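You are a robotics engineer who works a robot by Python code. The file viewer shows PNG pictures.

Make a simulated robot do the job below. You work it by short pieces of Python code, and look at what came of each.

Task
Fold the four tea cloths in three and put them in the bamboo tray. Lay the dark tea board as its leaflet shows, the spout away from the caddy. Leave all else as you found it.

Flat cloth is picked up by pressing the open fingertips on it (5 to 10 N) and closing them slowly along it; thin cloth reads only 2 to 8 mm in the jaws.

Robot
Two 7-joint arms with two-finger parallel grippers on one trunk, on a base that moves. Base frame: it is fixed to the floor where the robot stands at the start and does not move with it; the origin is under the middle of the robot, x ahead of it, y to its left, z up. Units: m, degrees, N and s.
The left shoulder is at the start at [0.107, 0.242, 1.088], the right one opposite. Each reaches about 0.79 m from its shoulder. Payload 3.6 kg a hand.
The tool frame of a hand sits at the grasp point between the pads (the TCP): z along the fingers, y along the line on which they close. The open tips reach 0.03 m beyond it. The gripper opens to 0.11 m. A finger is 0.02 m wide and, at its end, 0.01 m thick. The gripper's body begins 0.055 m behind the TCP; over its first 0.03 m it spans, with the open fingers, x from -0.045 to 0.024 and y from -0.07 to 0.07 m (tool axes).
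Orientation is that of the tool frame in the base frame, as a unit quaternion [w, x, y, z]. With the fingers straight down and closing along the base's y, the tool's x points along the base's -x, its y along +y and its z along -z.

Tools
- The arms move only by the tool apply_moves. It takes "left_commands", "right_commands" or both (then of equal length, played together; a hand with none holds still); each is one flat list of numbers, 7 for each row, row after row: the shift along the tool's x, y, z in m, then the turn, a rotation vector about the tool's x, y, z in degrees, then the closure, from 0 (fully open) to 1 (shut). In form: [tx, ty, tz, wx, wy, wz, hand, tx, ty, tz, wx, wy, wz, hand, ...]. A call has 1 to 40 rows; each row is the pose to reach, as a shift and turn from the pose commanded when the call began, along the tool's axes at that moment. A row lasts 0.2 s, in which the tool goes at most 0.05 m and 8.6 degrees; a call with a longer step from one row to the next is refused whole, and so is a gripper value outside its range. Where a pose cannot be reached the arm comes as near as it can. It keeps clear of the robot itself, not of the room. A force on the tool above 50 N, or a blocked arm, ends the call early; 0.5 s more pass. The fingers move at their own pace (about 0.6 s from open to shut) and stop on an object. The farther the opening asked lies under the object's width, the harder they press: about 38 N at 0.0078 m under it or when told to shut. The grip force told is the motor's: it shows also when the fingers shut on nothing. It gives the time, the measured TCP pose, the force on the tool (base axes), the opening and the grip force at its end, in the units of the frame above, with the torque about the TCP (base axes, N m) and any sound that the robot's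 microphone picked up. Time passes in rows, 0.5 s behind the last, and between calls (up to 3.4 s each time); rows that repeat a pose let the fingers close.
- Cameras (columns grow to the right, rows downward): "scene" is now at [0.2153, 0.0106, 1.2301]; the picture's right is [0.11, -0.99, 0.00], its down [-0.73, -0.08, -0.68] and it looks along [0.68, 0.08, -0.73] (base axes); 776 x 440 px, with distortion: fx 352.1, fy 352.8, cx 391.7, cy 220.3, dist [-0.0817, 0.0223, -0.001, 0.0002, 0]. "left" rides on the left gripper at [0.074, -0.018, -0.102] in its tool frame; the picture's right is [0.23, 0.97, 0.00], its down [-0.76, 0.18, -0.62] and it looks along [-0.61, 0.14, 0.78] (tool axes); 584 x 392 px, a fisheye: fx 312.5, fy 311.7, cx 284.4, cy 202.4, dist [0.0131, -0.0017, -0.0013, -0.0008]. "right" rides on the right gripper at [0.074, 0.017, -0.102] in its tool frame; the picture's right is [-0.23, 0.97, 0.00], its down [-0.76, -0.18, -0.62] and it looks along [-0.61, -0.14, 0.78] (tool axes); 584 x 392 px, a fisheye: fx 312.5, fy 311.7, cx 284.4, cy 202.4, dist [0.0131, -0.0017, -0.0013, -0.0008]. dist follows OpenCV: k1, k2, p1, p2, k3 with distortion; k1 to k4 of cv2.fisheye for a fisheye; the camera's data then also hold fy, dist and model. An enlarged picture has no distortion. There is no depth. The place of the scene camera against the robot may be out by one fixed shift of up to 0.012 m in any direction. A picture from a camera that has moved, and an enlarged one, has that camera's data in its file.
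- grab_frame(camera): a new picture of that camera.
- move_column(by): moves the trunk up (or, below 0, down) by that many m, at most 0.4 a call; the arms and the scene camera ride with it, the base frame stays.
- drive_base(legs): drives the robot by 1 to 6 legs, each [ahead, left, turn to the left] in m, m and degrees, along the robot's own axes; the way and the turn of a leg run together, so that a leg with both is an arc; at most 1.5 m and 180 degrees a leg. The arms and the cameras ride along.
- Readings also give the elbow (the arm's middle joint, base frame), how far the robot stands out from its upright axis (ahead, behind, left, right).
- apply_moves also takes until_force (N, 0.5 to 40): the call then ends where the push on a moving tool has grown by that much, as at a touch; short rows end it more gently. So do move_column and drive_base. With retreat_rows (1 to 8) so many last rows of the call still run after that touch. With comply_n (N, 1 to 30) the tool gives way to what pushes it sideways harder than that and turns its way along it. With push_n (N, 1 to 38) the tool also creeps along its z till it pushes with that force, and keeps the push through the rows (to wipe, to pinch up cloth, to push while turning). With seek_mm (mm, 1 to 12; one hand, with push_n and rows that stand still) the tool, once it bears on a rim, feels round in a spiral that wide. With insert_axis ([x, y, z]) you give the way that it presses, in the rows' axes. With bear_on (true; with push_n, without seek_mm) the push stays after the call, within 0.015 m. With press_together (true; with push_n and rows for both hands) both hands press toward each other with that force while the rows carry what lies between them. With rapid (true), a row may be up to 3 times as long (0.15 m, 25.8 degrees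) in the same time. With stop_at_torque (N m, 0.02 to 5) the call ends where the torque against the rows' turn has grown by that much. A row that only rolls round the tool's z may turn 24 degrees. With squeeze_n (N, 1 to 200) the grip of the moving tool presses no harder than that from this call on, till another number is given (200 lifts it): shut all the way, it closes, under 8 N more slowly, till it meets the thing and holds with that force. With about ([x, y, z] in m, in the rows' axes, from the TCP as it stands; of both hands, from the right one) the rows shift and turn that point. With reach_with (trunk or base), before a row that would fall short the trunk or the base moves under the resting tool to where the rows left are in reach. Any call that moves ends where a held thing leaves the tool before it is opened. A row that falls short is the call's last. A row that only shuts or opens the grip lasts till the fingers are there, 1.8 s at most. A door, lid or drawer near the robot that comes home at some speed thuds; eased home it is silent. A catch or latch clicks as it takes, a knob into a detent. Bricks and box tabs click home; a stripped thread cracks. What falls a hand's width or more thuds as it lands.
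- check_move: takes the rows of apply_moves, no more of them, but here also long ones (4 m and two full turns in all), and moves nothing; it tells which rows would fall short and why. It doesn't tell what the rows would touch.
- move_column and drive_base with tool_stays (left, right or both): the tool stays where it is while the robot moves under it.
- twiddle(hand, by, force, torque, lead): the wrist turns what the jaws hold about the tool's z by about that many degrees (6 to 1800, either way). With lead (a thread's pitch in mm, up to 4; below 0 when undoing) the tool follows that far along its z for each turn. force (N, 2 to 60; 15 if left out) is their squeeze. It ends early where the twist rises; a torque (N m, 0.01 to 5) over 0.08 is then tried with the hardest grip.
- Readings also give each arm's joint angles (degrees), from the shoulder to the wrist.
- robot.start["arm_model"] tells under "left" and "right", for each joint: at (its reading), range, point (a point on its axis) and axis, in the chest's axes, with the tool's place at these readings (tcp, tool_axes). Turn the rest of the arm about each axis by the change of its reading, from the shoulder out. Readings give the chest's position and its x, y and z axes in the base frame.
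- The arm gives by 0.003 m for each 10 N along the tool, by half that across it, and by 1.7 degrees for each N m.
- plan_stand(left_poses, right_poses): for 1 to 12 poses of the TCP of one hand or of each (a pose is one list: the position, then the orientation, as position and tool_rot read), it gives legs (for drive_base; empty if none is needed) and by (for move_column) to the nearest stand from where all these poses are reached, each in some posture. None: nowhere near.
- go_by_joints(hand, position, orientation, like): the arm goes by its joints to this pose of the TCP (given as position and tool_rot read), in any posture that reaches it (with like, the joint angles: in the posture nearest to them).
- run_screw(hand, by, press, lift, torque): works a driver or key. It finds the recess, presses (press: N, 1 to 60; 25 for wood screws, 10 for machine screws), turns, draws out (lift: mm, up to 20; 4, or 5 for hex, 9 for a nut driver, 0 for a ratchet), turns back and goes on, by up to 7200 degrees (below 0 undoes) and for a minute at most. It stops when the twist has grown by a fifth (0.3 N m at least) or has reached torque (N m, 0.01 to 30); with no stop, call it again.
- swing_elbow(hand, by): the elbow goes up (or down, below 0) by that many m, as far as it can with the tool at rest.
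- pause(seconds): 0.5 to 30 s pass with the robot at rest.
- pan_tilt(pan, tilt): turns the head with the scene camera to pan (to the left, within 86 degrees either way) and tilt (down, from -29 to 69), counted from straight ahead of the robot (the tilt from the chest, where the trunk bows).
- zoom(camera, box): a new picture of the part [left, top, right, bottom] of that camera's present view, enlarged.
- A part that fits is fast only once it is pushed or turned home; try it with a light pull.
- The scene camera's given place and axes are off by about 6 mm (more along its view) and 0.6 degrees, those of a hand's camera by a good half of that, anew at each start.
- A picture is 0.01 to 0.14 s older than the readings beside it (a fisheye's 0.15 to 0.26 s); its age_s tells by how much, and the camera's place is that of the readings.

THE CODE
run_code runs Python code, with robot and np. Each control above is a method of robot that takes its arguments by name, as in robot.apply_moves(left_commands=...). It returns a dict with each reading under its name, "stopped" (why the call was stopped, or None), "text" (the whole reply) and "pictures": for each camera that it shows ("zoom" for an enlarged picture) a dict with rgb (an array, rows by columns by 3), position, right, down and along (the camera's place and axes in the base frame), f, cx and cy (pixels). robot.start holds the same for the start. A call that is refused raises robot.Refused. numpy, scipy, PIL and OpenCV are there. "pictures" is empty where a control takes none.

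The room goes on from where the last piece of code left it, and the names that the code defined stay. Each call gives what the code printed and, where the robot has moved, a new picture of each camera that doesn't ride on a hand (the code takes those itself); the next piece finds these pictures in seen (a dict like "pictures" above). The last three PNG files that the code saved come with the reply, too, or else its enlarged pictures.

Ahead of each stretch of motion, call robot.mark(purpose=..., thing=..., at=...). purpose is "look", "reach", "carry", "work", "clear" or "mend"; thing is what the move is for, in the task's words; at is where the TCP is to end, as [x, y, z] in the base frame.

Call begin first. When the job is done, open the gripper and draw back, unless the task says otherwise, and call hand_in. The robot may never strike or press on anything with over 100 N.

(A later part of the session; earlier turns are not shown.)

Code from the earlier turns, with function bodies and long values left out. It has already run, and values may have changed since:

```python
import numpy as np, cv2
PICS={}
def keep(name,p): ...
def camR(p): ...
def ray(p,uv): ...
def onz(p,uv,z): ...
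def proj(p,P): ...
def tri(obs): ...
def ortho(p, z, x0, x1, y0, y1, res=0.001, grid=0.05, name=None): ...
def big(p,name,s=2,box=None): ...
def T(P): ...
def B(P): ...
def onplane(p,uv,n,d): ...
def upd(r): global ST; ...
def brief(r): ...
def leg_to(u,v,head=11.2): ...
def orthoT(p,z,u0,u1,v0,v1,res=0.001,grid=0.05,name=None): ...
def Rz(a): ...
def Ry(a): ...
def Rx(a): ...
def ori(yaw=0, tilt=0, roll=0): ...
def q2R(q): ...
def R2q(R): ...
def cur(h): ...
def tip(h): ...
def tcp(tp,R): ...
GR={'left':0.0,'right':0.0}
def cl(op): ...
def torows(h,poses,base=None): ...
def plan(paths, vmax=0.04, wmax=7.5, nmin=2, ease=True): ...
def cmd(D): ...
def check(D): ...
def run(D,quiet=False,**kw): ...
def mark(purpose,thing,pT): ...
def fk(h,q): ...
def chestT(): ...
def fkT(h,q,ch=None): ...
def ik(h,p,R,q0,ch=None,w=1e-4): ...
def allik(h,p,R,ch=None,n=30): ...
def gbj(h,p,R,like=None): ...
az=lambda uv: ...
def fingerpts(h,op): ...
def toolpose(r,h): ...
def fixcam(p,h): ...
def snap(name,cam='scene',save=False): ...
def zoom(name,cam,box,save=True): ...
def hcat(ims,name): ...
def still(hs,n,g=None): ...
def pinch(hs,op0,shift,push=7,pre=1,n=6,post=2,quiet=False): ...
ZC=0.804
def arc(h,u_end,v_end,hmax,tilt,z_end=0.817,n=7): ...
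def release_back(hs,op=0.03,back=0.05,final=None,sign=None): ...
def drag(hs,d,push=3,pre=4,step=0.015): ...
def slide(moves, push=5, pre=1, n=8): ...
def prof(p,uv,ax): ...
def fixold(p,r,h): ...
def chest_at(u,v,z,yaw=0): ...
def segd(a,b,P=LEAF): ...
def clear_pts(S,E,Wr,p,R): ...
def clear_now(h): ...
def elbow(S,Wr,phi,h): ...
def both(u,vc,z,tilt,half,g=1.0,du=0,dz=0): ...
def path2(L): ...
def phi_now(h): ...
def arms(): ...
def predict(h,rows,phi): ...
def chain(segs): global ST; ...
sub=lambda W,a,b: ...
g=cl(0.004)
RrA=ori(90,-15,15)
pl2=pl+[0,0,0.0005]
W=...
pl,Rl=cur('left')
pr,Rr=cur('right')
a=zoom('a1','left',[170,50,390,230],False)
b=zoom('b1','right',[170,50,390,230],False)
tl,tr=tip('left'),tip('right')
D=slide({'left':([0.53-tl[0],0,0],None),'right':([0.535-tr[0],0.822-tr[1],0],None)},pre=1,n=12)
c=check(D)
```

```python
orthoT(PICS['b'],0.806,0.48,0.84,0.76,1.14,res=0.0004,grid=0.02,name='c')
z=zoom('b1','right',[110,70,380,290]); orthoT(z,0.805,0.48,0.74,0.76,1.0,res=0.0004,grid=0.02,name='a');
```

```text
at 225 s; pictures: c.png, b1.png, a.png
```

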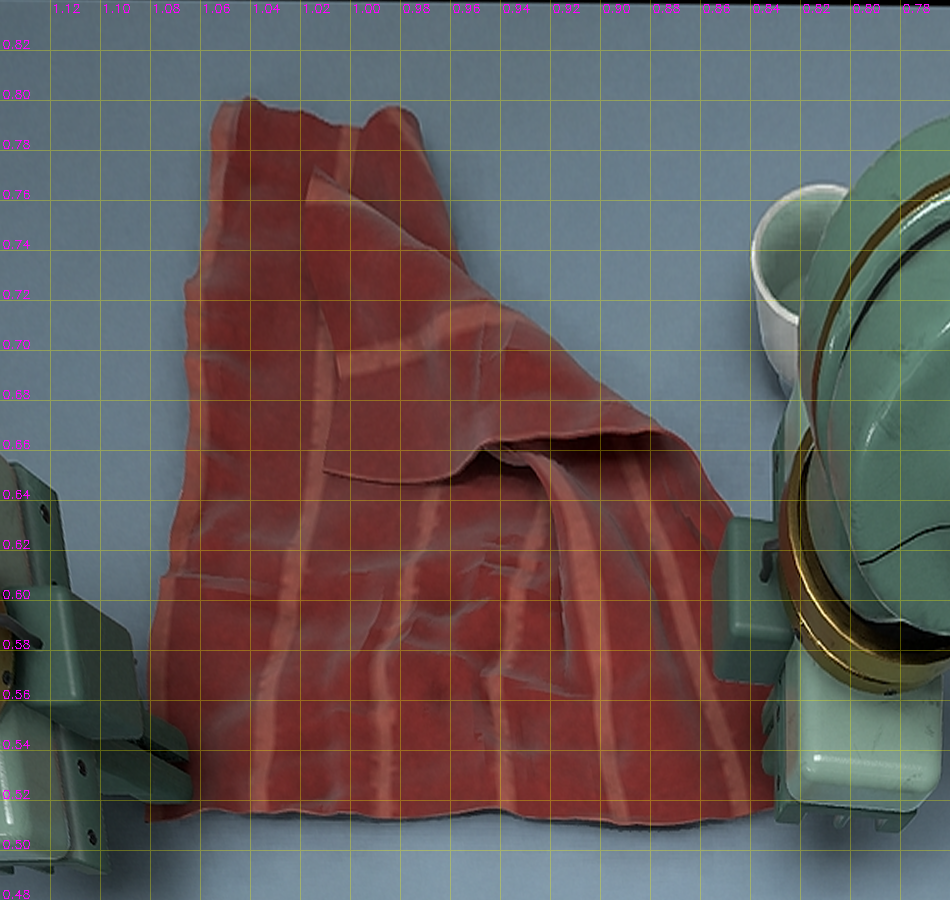

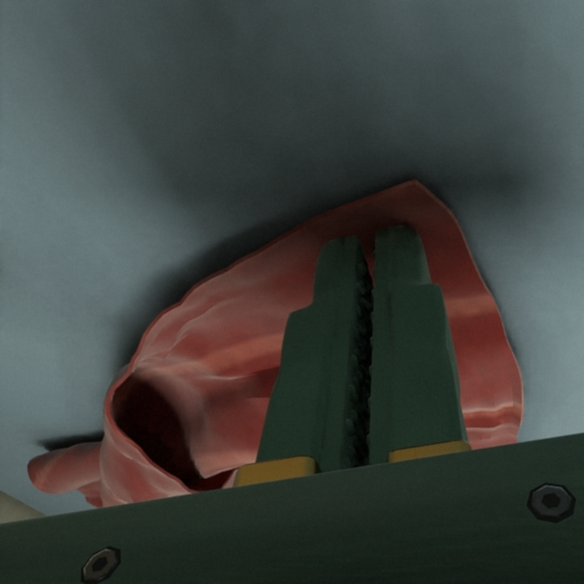

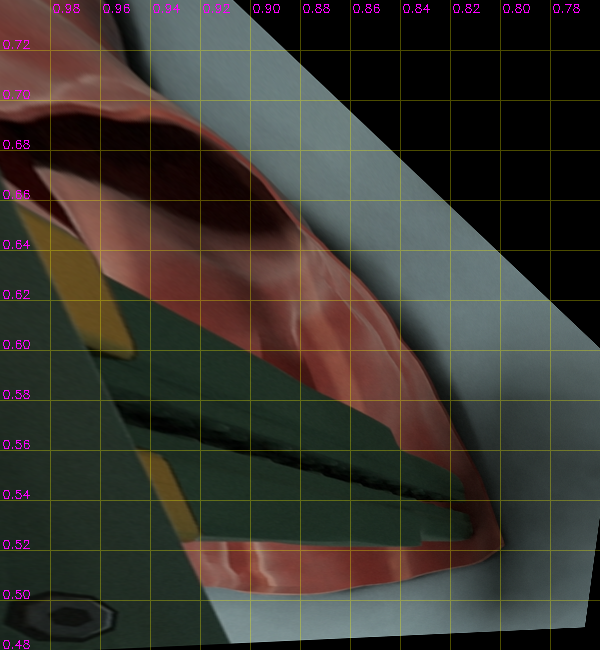

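```python
D=slide({'left':([-0.10,0,0.001],None),'right':([-0.105,-0.004,0.002],None)},pre=1,n=9)
for ph in(5,25): print(ph,predict('right',D['right'],ph))
mark('work','red tea cloth',D['right'][-1][0])
r=robot.swing_elbow(hand='right',by=0.07); brief(r); arms()
D=slide({'left':([-0.10,0,0.001],None),'right':([-0.105,-0.004,0.002],None)},pre=2,n=9)
c=check(D); print(c)
if 'every' in c:
    run(D,push_n=5); arms(); print(tip('left'),tip('right'))
    zoom('b','scene',[190,160,440,340]); orthoT(PICS['b'],0.806,0.38,0.74,0.76,1.14,res=0.0004,grid=0.02,name='c')
    z=zoom('b1','right',[110,70,380,290],False); orthoT(z,0.805,0.38,0.64,0.76,1.0,res=0.0004,grid=0.02,name='a');
```

```text
5 [0.044, 0.041, 0.04, 0.038, 0.037, 0.036, 0.036, 0.035, 0.035, 0.035]
25 [0.095, 0.095, 0.095, 0.095, 0.096, 0.096, 0.097, 0.098, 0.099, 0.1]
t 225.7 stopped None
  left T [0.5206 1.0767 0.8356] F [1.0, -0.4, 9.1] open 0.0034 gf 0.1 elbT [0.3066 1.2909 1.163 ] q [95.1, 55.2, -119.6, 108.7, 74.3, -54.4, -8.5]
  right T [0.5302 0.818  0.8311] F [1.1, 2.6, 16.7] open 0.0031 gf 0.1 elbT [0.4163 0.5588 1.1931] q [102.5, 5.2, -130.6, 88.7, 88.9, -40.5, 11.0]
  baseT [0.0362 0.8088] 10.9 chestT [0.0844 0.8093 1.1911] travel [-0.303, 0.46]
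  clear 0.59 0.126 phi 19.9 34.7
every row is in reach
t 228.4 stopped None
  left T [0.4241 1.075  0.8356] F [2.8, 1.2, 17.4] open 0.0028 gf 0.0 elbT [0.2552 1.3247 1.1529] q [90.6, 66.0, -120.5, 128.7, 59.2, -62.4, 6.7]
  right T [0.426  0.8121 0.8323] F [2.6, -0.8, 15.7] open 0.0031 gf 0.0 elbT [0.4159 0.5455 1.1949] q [102.9, 7.6, -130.2, 111.5, 67.7, -51.7, 43.7]
  baseT [0.0362 0.8088] 10.9 chestT [0.0847 0.8088 1.191 ] travel [-0.303, 0.46]
   ["left joints allow a turn about the tool's z of: [190.0, -170.0]", "right joints allow a turn about the tool's z of: [140.0, -230.0]"]
  clear 0.581 0.12 phi 17.8 30.3
[0.4337 1.0719 0.8074] [0.4329 0.8193 0.804 ]
at 228 s; pictures: scene, b.png, c.png, a.png
```

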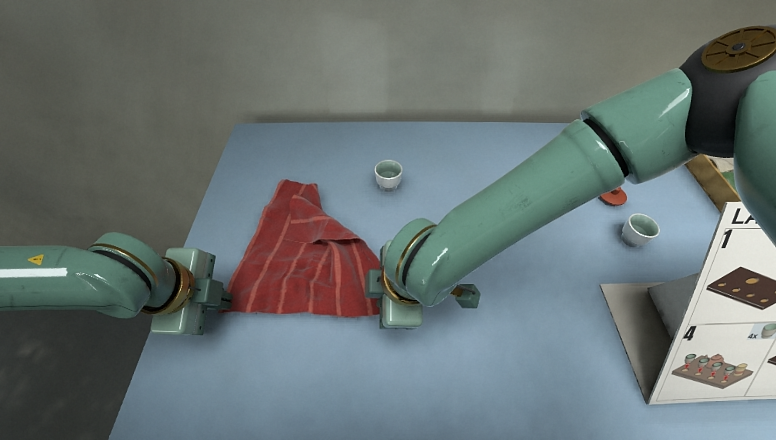

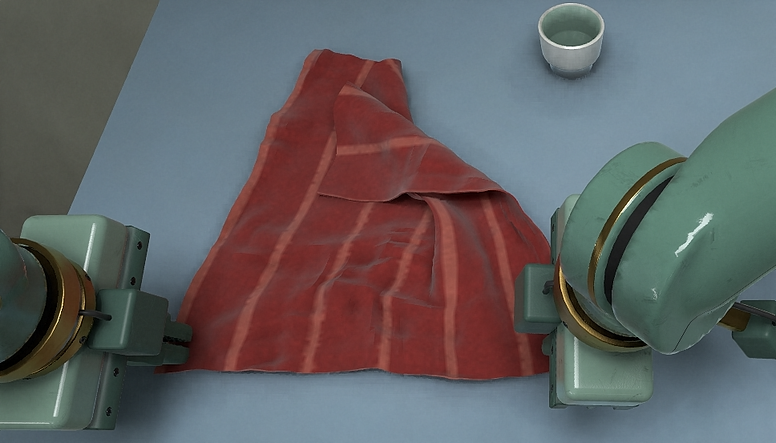

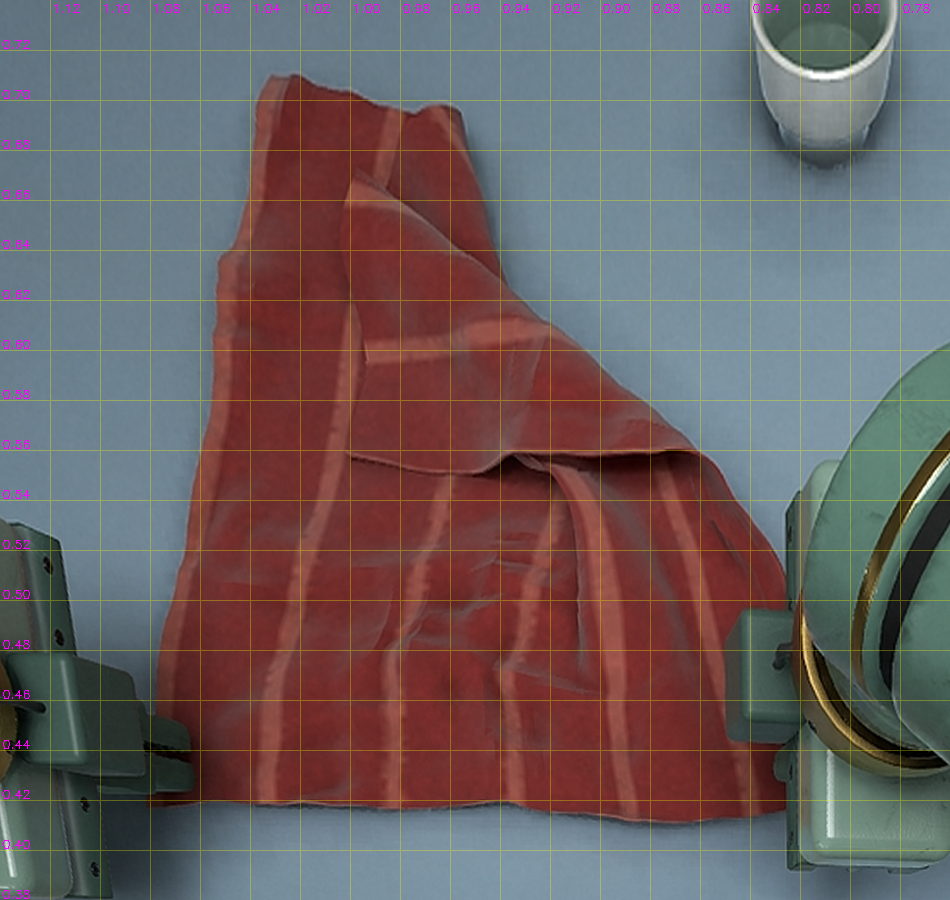

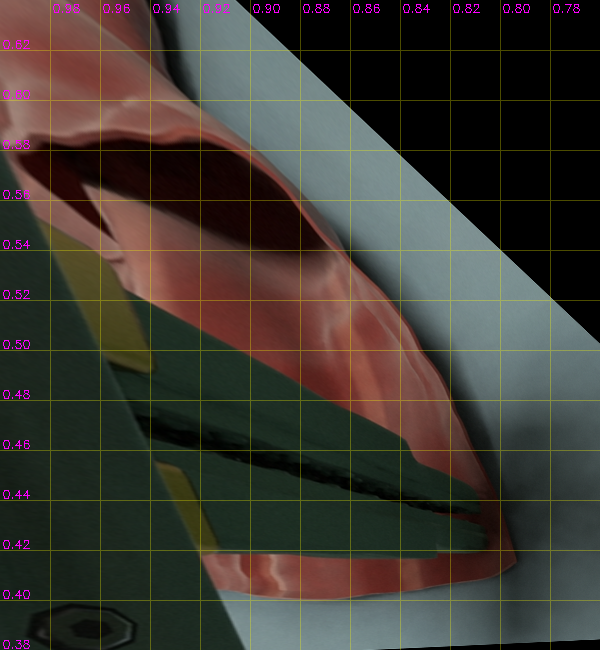

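```python
g=cl(.056); g0=GR['left']; tl,tr=tip('left'),tip('right'); Rl,Rr=cur('left')[1],cur('right')[1]
RL=ori(-90-7); RR=ori(90+14)
W={'left':[(tcp(tl+[-0.003,0.002,0.03],Rl),Rl,g0),(tcp([0.50,1.036,0.856],RL),RL,g),(tcp([0.508,1.033,0.84],RL),RL,g)],
   'right':[(tcp(tr+[-0.003,-0.004,0.03],Rr),Rr,g0),(tcp([0.487,0.852,0.856],RR),RR,g),(tcp([0.495,0.855,0.84],RR),RR,g)]}
D=plan(W,vmax=0.025); c=check(D); print(c,min(predict('right',D['right'],20)))
if 'every' in c:
    mark('reach','red tea cloth',W['right'][-1][0]); run(D); arms()
    snap('l5','left'); snap('r5','right'); hcat([PICS['l5']['rgb'],PICS['r5']['rgb']],'a')
    hcat([orthoT(PICS['l5'],ZC,0.38,0.72,0.92,1.12,res=0.0005,grid=0.02),orthoT(PICS['r5'],ZC,0.38,0.72,0.77,0.97,res=0.0005,grid=0.02)],'c')
```

```text
every row is in reach 0.084
t 230.4 stopped None
  left T [0.5078 1.0344 0.8612] F [0.1, -0.1, 0.4] open 0.0557 gf 0.0 elbT [0.3552 1.2429 1.179 ] q [99.3, 43.0, -116.8, 101.3, 107.7, -76.4, -16.2]
  right T [0.4938 0.8545 0.8629] F [0.2, -0.2, -0.4] open 0.0557 gf 0.1 elbT [0.413  0.6178 1.198 ] q [103.1, -5.2, -123.0, 77.8, 122.9, -69.1, -7.6]
  baseT [0.0362 0.8088] 10.9 chestT [0.0864 0.8095 1.1904] travel [-0.303, 0.46]
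   ["left joints allow a turn about the tool's z of: [160.0, -200.0]", "right joints allow a turn about the tool's z of: [200.0, -170.0]"]
  clear 0.538 0.171 phi 18.7 30.4
at 230 s; pictures: scene, a.png, c.png
```

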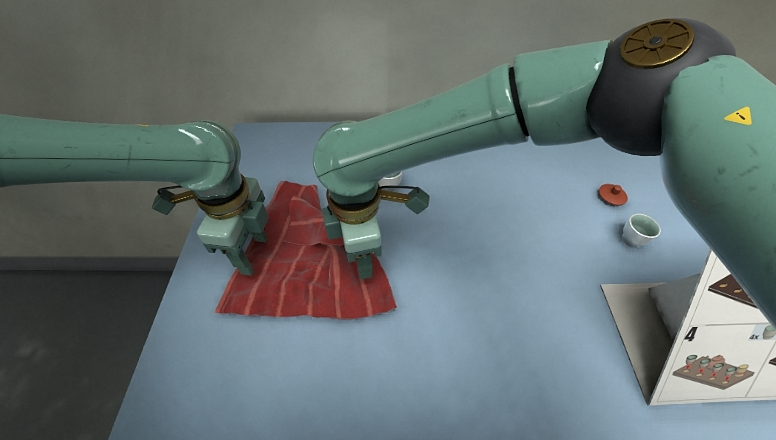

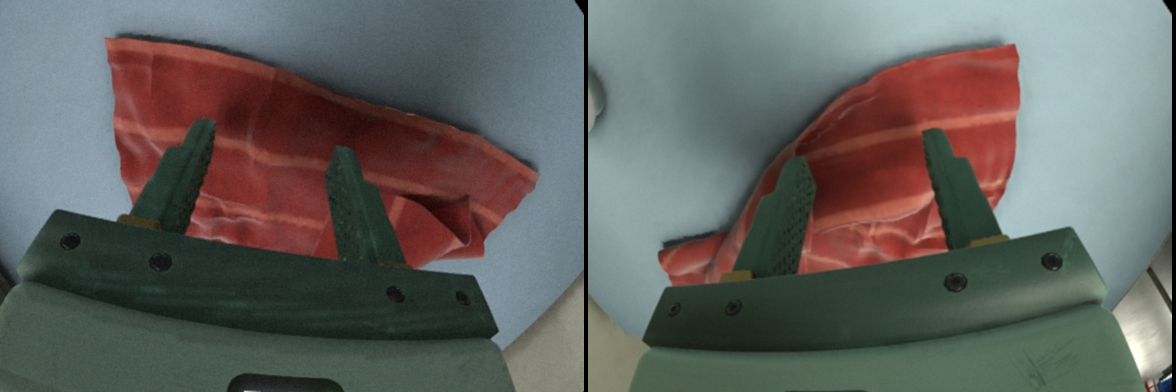

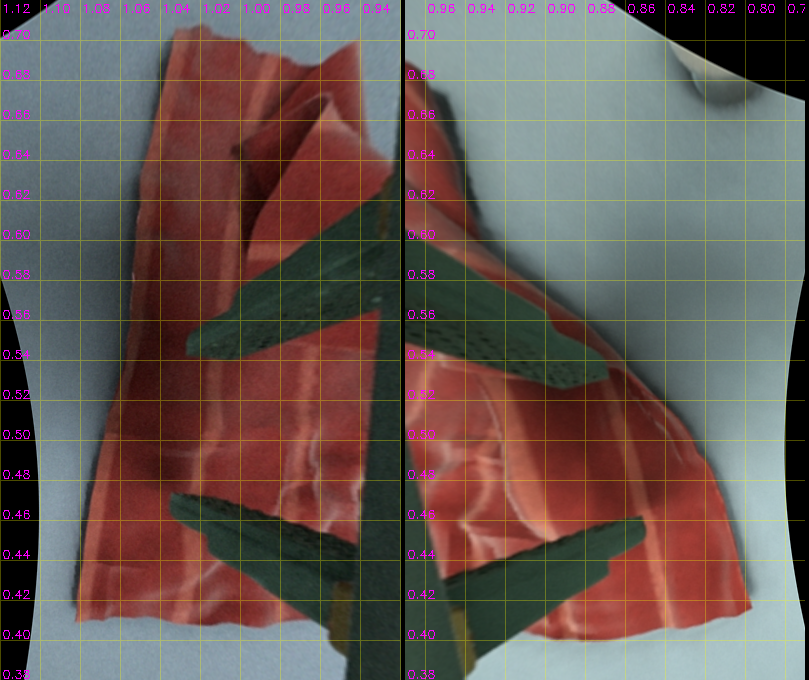

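```python
D=plan({'left':[(tcp([0.504,1.034,0.810],RL),RL,g)],'right':[(tcp([0.497,0.854,0.807],RR),RR,g)]},vmax=0.012)
run(D,quiet=True); mark('work','red tea cloth',[0.497,0.854,0.83])
r=pinch(['left','right'],0.056,[0,0,0],pre=6,n=10); arms()
snap('l5','left'); snap('r5','right'); hcat([PICS['l5']['rgb'],PICS['r5']['rgb']],'a')
```

```text
t 237.4 stopped None
  left T [0.5038 1.0334 0.8329] F [-0.4, 0.2, 7.0] open 0.0025 gf 37.6 elbT [0.3555 1.2394 1.161 ] q [95.2, 42.3, -116.9, 100.1, 102.2, -73.1, -15.7]
  right T [0.4974 0.8551 0.8285] F [0.3, -0.4, 6.8] open 0.0025 gf 35.4 elbT [0.4118 0.6221 1.17  ] q [97.9, -6.1, -124.1, 73.8, 118.1, -66.8, -9.0]
  baseT [0.0362 0.8088] 10.9 chestT [0.085  0.809  1.1905] travel [-0.303, 0.46]
   ["left joints allow a turn about the tool's z of: [160.0, -190.0]", "right joints allow a turn about the tool's z of: [200.0, -170.0]"]
  clear 0.537 0.158 phi 18.8 28.7
at 237 s; pictures: scene, a.png
```

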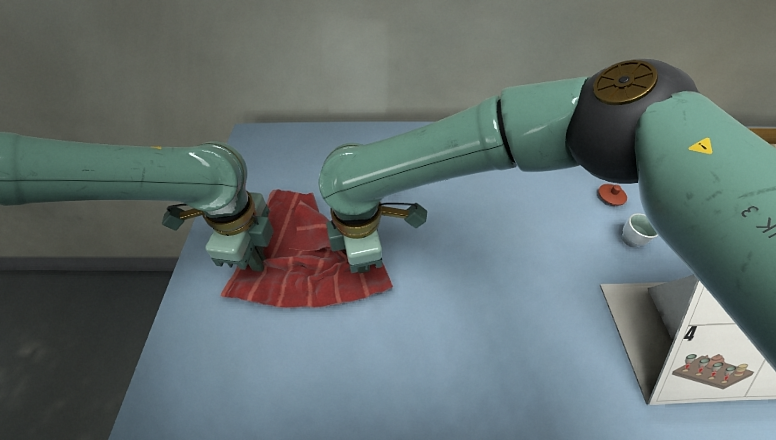

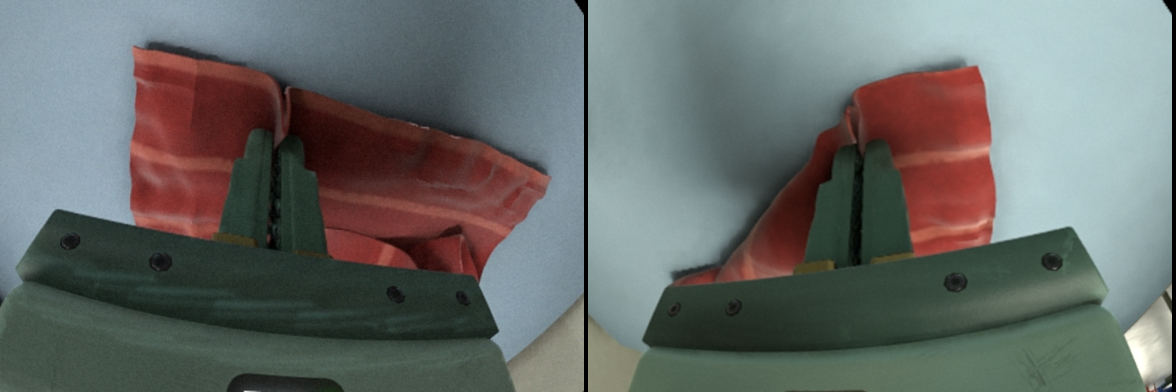

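```python
W=path2([(0.505,0.944,0.86,-2,0.096),(0.53,0.935,0.97,-18,0.105),(0.56,0.90,1.09,-36,0.106)])
D=plan(W,vmax=0.025); c=check(D); print(len(D['left']),c,min(predict('right',D['right'],22)))
if 'every' in c:
    mark('carry','red tea cloth',W['right'][-1][0]); r=run(D); arms()
    snap('l5','left'); snap('r5','right'); hcat([PICS['l5']['rgb'],PICS['r5']['rgb']],'a')
    zoom('b','scene',[160,20,480,240])
```

```text
14 every row is in reach 0.143
t 240.6 stopped None
  left T [0.5418 1.0049 1.112 ] F [1.2, -6.5, -0.1] open 0.0025 gf 37.4 elbT [0.3093 1.2681 1.288 ] q [127.4, 49.5, -107.9, 123.9, 98.4, -87.4, 13.4]
  right T [0.5445 0.7968 1.1116] F [-1.6, 5.3, -0.4] open 0.0025 gf 35.0 elbT [0.3422 0.55   1.389 ] q [141.4, 7.4, -121.8, 105.7, 107.9, -68.1, 24.5]
  baseT [0.0362 0.8088] 10.9 chestT [0.0866 0.8094 1.1894] travel [-0.303, 0.46]
   ["left joints allow a turn about the tool's z of: [180.0, -160.0]", "right joints allow a turn about the tool's z of: [170.0, -200.0]"]
  clear 0.509 0.269 phi 13.4 47.1
at 241 s; pictures: scene, a.png, b.png
```

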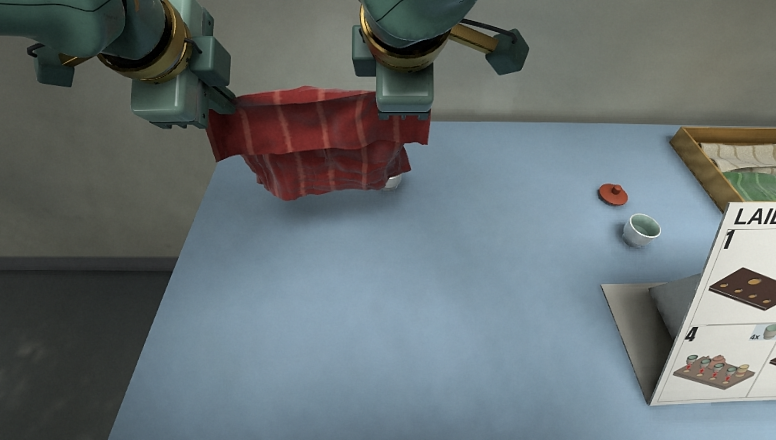

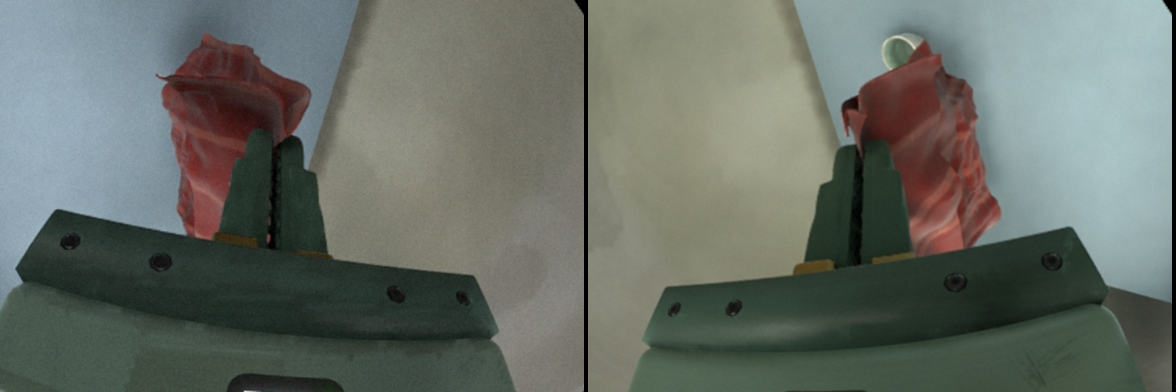

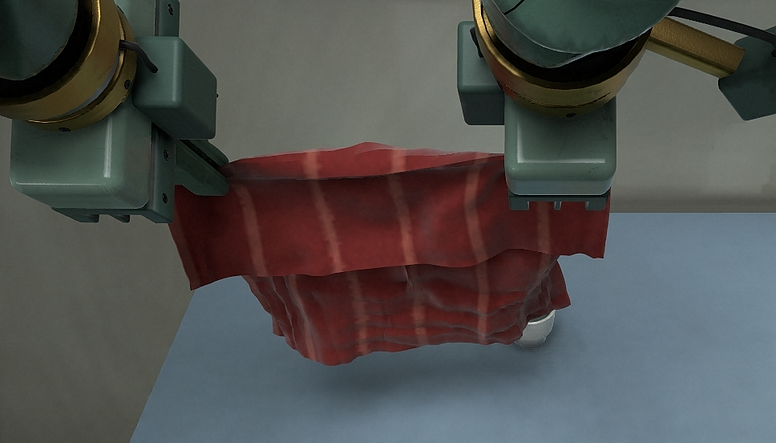

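```python
HALF=0.1025
W=path2([(0.64,0.86,1.11,-39,HALF),(0.68,0.833,1.11,-40,HALF)])
D=plan(W,vmax=0.025); c=check(D); print(len(D['left']),c)
if 'every' in c:
    run(D); arms()
    a=zoom('a1','left',[130,0,350,220],False); b=zoom('b1','right',[220,0,440,220],False); hcat([a['rgb'],b['rgb']],'a')
    zoom('b','scene',[240,10,520,190])
```

```text
8 every row is in reach
t 244.4 stopped None
  left T [0.6611 0.9359 1.1326] F [0.6, -4.3, 0.0] open 0.0025 gf 37.9 elbT [0.3767 1.1761 1.287 ] q [120.1, 29.1, -103.5, 93.0, 95.4, -82.5, 2.9]
  right T [0.6605 0.7295 1.133 ] F [-0.5, 3.3, -0.6] open 0.0025 gf 35.4 elbT [0.3636 0.5081 1.351 ] q [133.6, 15.0, -123.4, 88.4, 102.8, -64.2, 3.3]
  baseT [0.0362 0.8088] 10.9 chestT [0.0866 0.8093 1.1894] travel [-0.303, 0.46]
   ["left joints allow a turn about the tool's z of: [170.0, -170.0]", "right joints allow a turn about the tool's z of: [180.0, -170.0]"]
  clear 0.461 0.251 phi 15.2 38.8
at 245 s; pictures: scene, a.png, b.png
```

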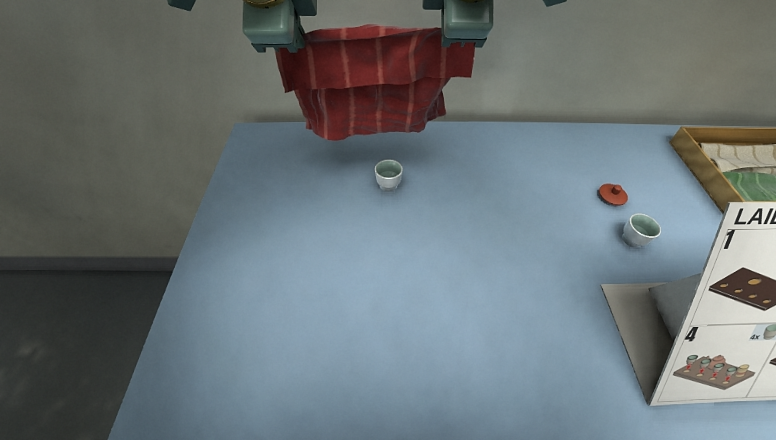

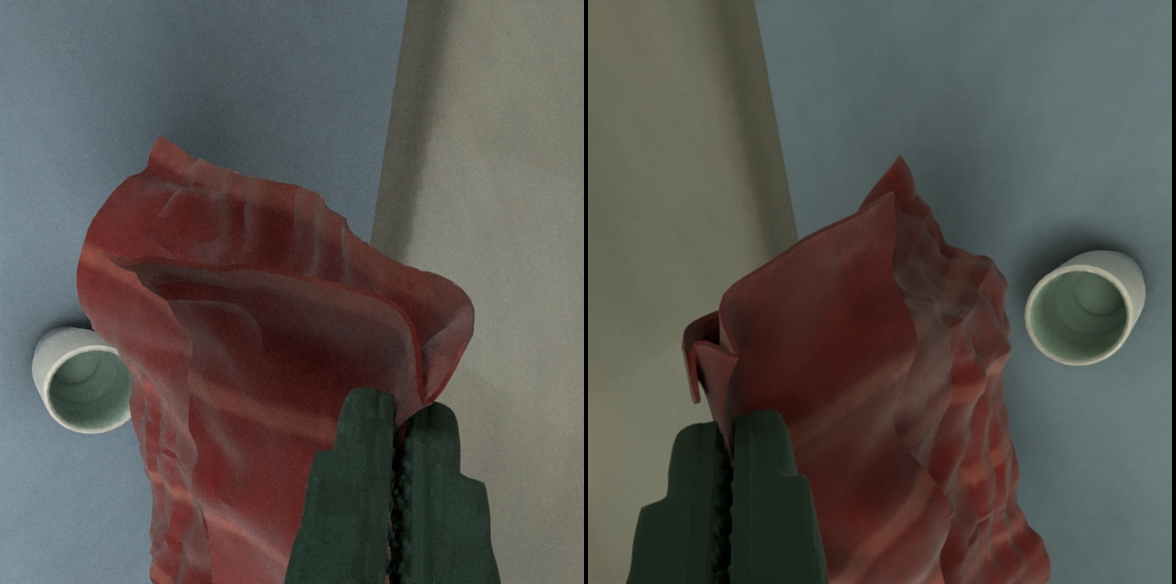

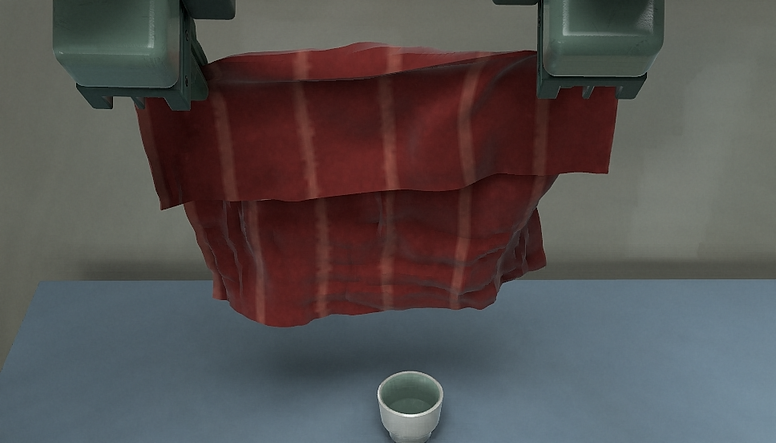

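```python
Bs=PICS['b']
for nm,obs in [('longL',[(Bs,(214,298)),(PICS['a1'],(160,137))]),('longR',[(Bs,(545,264)),(PICS['b1'],(313,156))]),('flapL',[(Bs,(163,209)),(PICS['a1'],(103,256))]),('flapR',[(Bs,(608,173)),(PICS['b1'],(305,192))]),
               ('hem stripe2L',[(Bs,(262,324)),(PICS['a1'],(78,262))]),('hem R bulge',[(Bs,(490,307)),(PICS['b1'],(403,258))])]:
    X,e=tri(obs); print(nm,T(X),np.round(e,4))
print(tip('left'),tip('right'))
```

```text
longL [0.7019 0.9552 0.9363] [0.0009 0.0009]
longR [0.7315 0.707  0.9437] [0.0003 0.0003]
flapL [0.64   0.9535 1.0486] [0.0006 0.0006]
flapR [0.6671 0.6899 1.0546] [0.0008 0.0008]
hem stripe2L [0.6672 0.914  0.9414] [0.0008 0.0008]
hem R bulge [0.7017 0.7502 0.9282] [0.0007 0.0007]
[0.6803 0.936  1.1096] [0.6798 0.7296 1.1101]
at 245 s; pictures: none, as the robot has not moved
```

```python
mark('carry','red tea cloth',[0.70,-0.16,1.06])
r=robot.swing_elbow(hand='left',by=0.055); upd(r); arms()
r=robot.drive_base(legs=[leg_to(0.058,-0.088)]); brief(r); arms()
VC=-0.054; HALF=0.1018
W=path2([(0.728,VC,1.035,-30,HALF)])
D=plan(W,vmax=0.02); c=check(D); print(c)
if 'every' in c:
    run(D); arms()
    snap('l5','left'); snap('r5','right'); hcat([PICS['l5']['rgb'],PICS['r5']['rgb']],'a')
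    zoom('b','scene',[270,60,490,240])
```

```text
clear 0.461 0.251 phi 35.2 38.8
t 251.8 stopped None
  left T [0.6856 0.0562 1.1327] F [0.8, -5.3, 0.3] open 0.0025 gf 37.6 elbT [0.3768 0.2659 1.3469] q [134.3, 23.4, -124.2, 93.1, 100.7, -64.3, 0.8]
  right T [ 0.6902 -0.1497  1.1334] F [-0.3, 3.0, -0.7] open 0.0025 gf 35.6 elbT [ 0.3985 -0.3765  1.351 ] q [133.6, 15.0, -123.3, 88.3, 102.8, -64.2, 3.2]
  baseT [ 0.0612 -0.0848] 12.0 chestT [ 0.1143 -0.0831  1.1895] travel [-0.303, 0.46]
  clear 0.144 0.208 phi 35.3 38.7
every row is in reach
t 254.4 stopped None
  left T [0.7126 0.0491 1.0604] F [0.4, -2.1, -0.2] open 0.0025 gf 37.7 elbT [0.4117 0.2424 1.296 ] q [122.2, 18.9, -121.7, 78.9, 108.4, -64.7, -11.5]
  right T [ 0.7117 -0.1542  1.0615] F [-0.1, 0.7, -0.3] open 0.0025 gf 35.5 elbT [ 0.4266 -0.3629  1.2989] q [122.5, 12.8, -122.1, 76.4, 109.6, -65.9, -6.5]
  baseT [ 0.0612 -0.0844] 12.0 chestT [ 0.1144 -0.0813  1.1895] travel [-0.303, 0.46]
   ["left joints allow a turn about the tool's z of: [160.0, -190.0]", "right joints allow a turn about the tool's z of: [190.0, -170.0]"]
  clear 0.153 0.213 phi 31.9 34.5
at 255 s; pictures: scene, a.png, b.png
```

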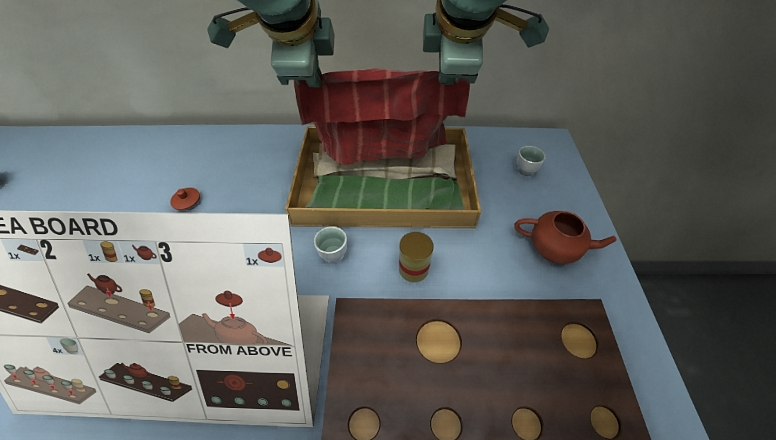

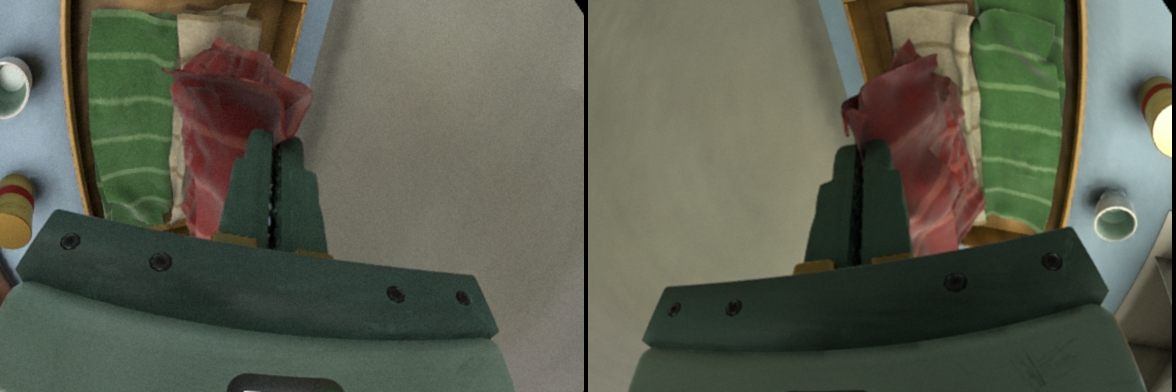

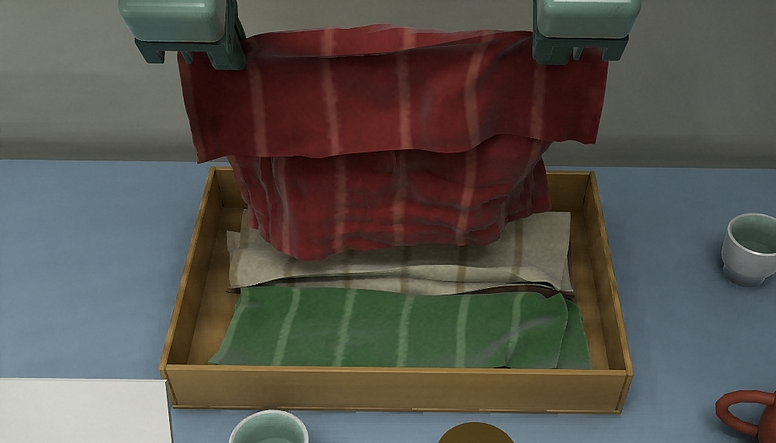

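```python
VC=-0.055
W=path2([(0.727,VC,0.998,-29,HALF),(0.705,VC,0.984,-27,HALF),(0.665,VC,0.945,-21,HALF),(0.625,VC,0.903,-16,HALF)])
D=plan(W,vmax=0.012); c=check(D); print(len(D['left']),c,min(predict('left',D['left'],25)))
if 'every' in c:
    mark('work','red tea cloth',W['right'][-1][0]); run(D); arms()
    a=zoom('a1','left',[170,0,420,250],False); b=zoom('b1','right',[150,0,400,250],False); hcat([a['rgb'],b['rgb']],'a')
    zoom('b','scene',[260,80,500,260])
```

```text
16 every row is in reach 0.082
t 258.7 stopped None
  left T [0.616  0.0475 0.9325] F [0.6, -2.9, 0.1] open 0.0025 gf 37.6 elbT [0.4197 0.2604 1.25  ] q [113.9, 22.1, -125.1, 93.8, 104.0, -64.1, -0.7]
  right T [ 0.6171 -0.1571  0.9323] F [-0.5, 2.7, -0.1] open 0.0025 gf 34.8 elbT [ 0.4386 -0.3793  1.2509] q [113.7, 15.8, -124.9, 90.6, 106.7, -64.7, 3.7]
  baseT [ 0.0612 -0.0844] 12.0 chestT [ 0.1144 -0.0812  1.1886] travel [-0.303, 0.46]
   ["left joints allow a turn about the tool's z of: [170.0, -180.0]", "right joints allow a turn about the tool's z of: [180.0, -180.0]"]
  clear 0.08 0.171 phi 31.1 32.6
at 259 s; pictures: scene, a.png, b.png
```

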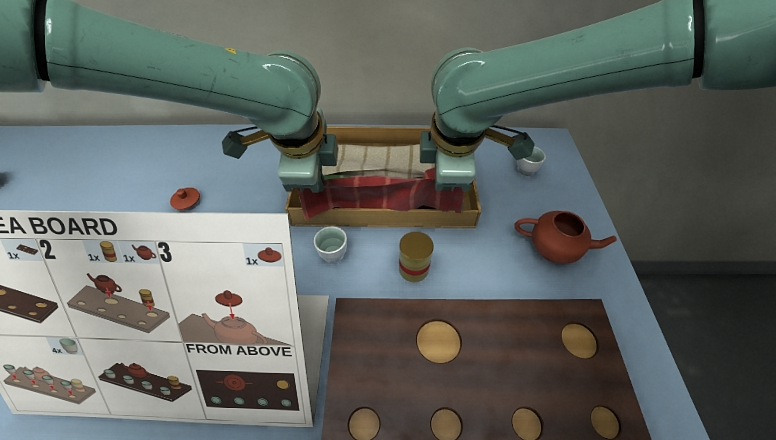

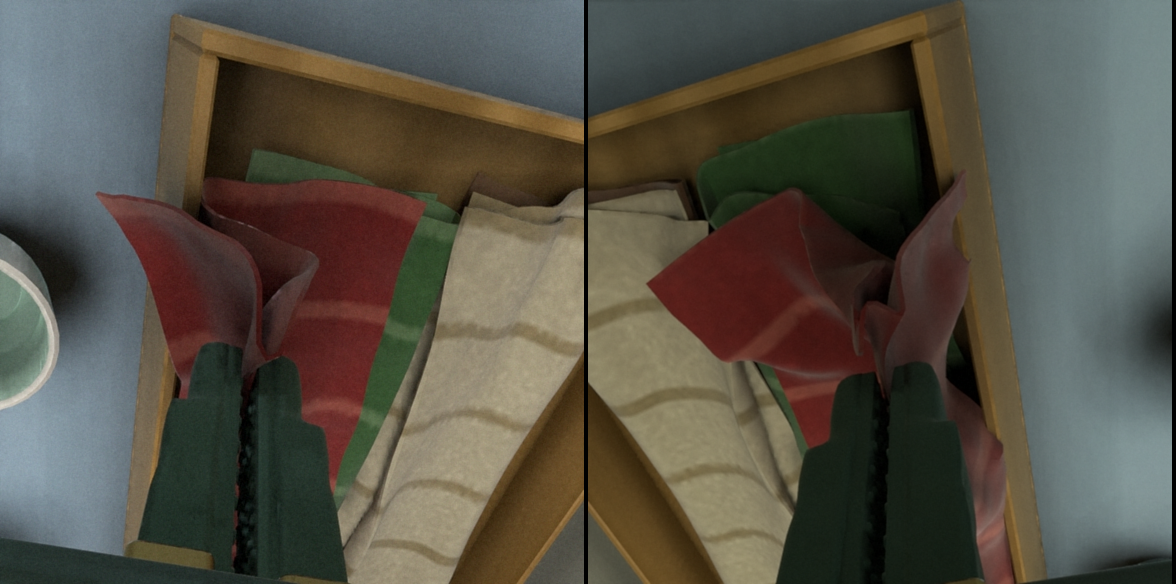

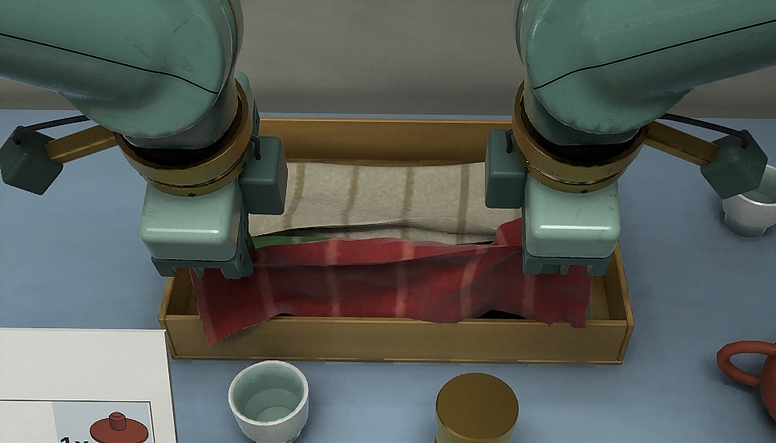

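```python
W=path2([(0.66,VC,0.965,-22,HALF),(0.705,VC,1.025,-28,HALF),(0.76,VC,1.03,-33,HALF),(0.778,VC,1.008,-35,HALF),(0.757,VC,0.972,-33,HALF),(0.695,VC,0.953,-26,HALF),(0.658,VC,0.932,-20,HALF),(0.628,VC,0.904,-16,HALF)])
D=chain([(sub(W,0,4),dict(vmax=0.018)),(sub(W,4,8),dict(vmax=0.013))]); c=check(D); print(len(D['left']),c,min(predict('left',D['left'],25)))
if 'every' in c:
    mark('mend','red tea cloth',W['right'][-1][0]); run(D); arms()
    a=zoom('a1','left',[170,0,420,250],False); b=zoom('b1','right',[150,0,400,250],False); hcat([a['rgb'],b['rgb']],'a')
    zoom('b','scene',[260,80,500,260])
    hcat([orthoT(a,0.822,0.58,0.86,-0.06,0.14,res=0.0005,grid=0.02),orthoT(b,0.822,0.58,0.86,-0.25,-0.05,res=0.0005,grid=0.02)],'c')
```

```text
30 every row is in reach 0.083
t 265.2 stopped None
  left T [0.6199 0.0473 0.9327] F [0.7, -2.3, -0.2] open 0.0025 gf 37.4 elbT [0.4204 0.2592 1.2479] q [113.3, 22.0, -124.7, 92.3, 105.1, -64.0, -2.3]
  right T [ 0.6189 -0.1566  0.9326] F [0.0, 1.9, -0.2] open 0.0025 gf 35.0 elbT [ 0.439  -0.3775  1.2521] q [113.6, 15.4, -125.1, 90.2, 106.4, -64.7, 3.8]
  baseT [ 0.0612 -0.0844] 12.0 chestT [ 0.1146 -0.0811  1.1895] travel [-0.303, 0.46]
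   ["left joints allow a turn about the tool's z of: [170.0, -180.0]", "right joints allow a turn about the tool's z of: [180.0, -180.0]"]
  clear 0.086 0.171 phi 30.7 32.9
at 265 s; pictures: scene, a.png, b.png, c.png
```

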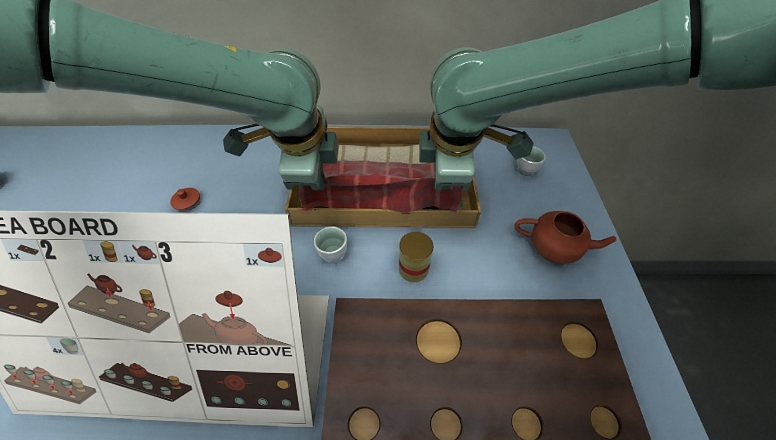

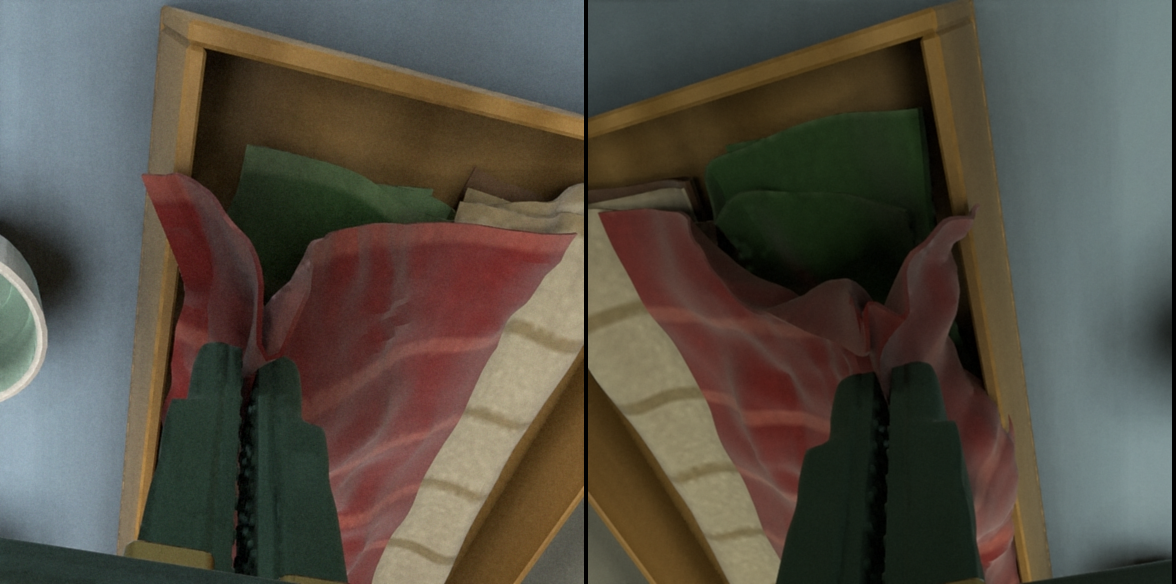

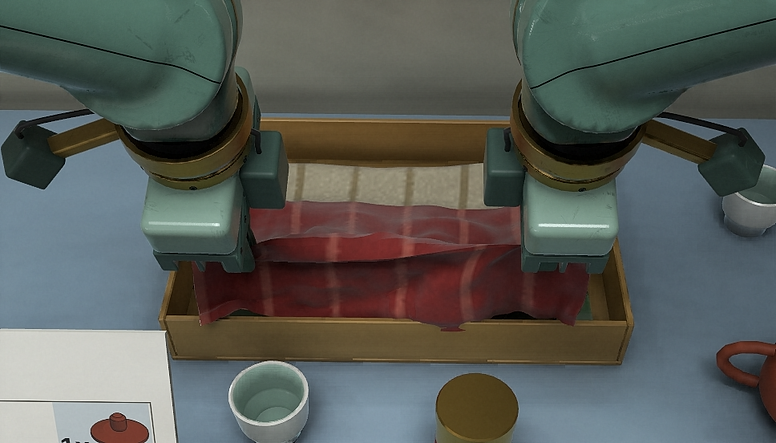

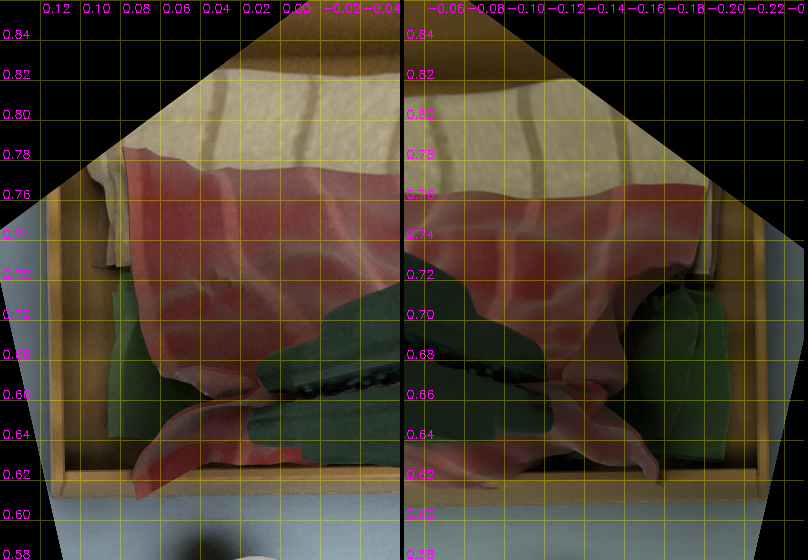

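```python
W=path2([(0.61,VC,0.913,-13,HALF),(0.592,VC,0.92,-10,HALF),(0.612,VC,0.905,-12,HALF),(0.630,VC,0.893,-14,HALF)])
D=chain([(sub(W,0,2),dict(vmax=0.012)),(sub(W,2,4),dict(vmax=0.012))]); c=check(D); print(len(D['left']),c,min(predict('left',D['left'],25)))
if 'every' in c:
    mark('work','red tea cloth',W['right'][-1][0]); run(D); arms()
    a=zoom('a1','left',[170,0,420,250],False); b=zoom('b1','right',[150,0,400,250],False); hcat([a['rgb'],b['rgb']],'a')
    zoom('b','scene',[260,80,500,260])
    hcat([orthoT(a,0.824,0.58,0.86,-0.06,0.14,res=0.0005,grid=0.02),orthoT(b,0.824,0.58,0.86,-0.25,-0.05,res=0.0005,grid=0.02)],'c')
```

```text
11 every row is in reach 0.055
t 267.9 stopped None
  left T [0.6237 0.0468 0.9218] F [0.2, -2.3, 0.1] open 0.0025 gf 37.1 elbT [0.4238 0.2556 1.2369] q [111.0, 21.2, -123.7, 89.2, 106.9, -65.3, -4.3]
  right T [ 0.6234 -0.1568  0.9228] F [0.0, 1.6, -0.6] open 0.0025 gf 35.8 elbT [ 0.4411 -0.378   1.239 ] q [111.0, 15.5, -123.6, 86.8, 108.7, -65.7, 0.0]
  baseT [ 0.0612 -0.0844] 12.0 chestT [ 0.1147 -0.081   1.1895] travel [-0.303, 0.46]
   ["left joints allow a turn about the tool's z of: [170.0, -180.0]", "right joints allow a turn about the tool's z of: [180.0, -170.0]"]
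  clear 0.087 0.177 phi 29.7 31.0
at 268 s; pictures: scene, a.png, b.png, c.png
```

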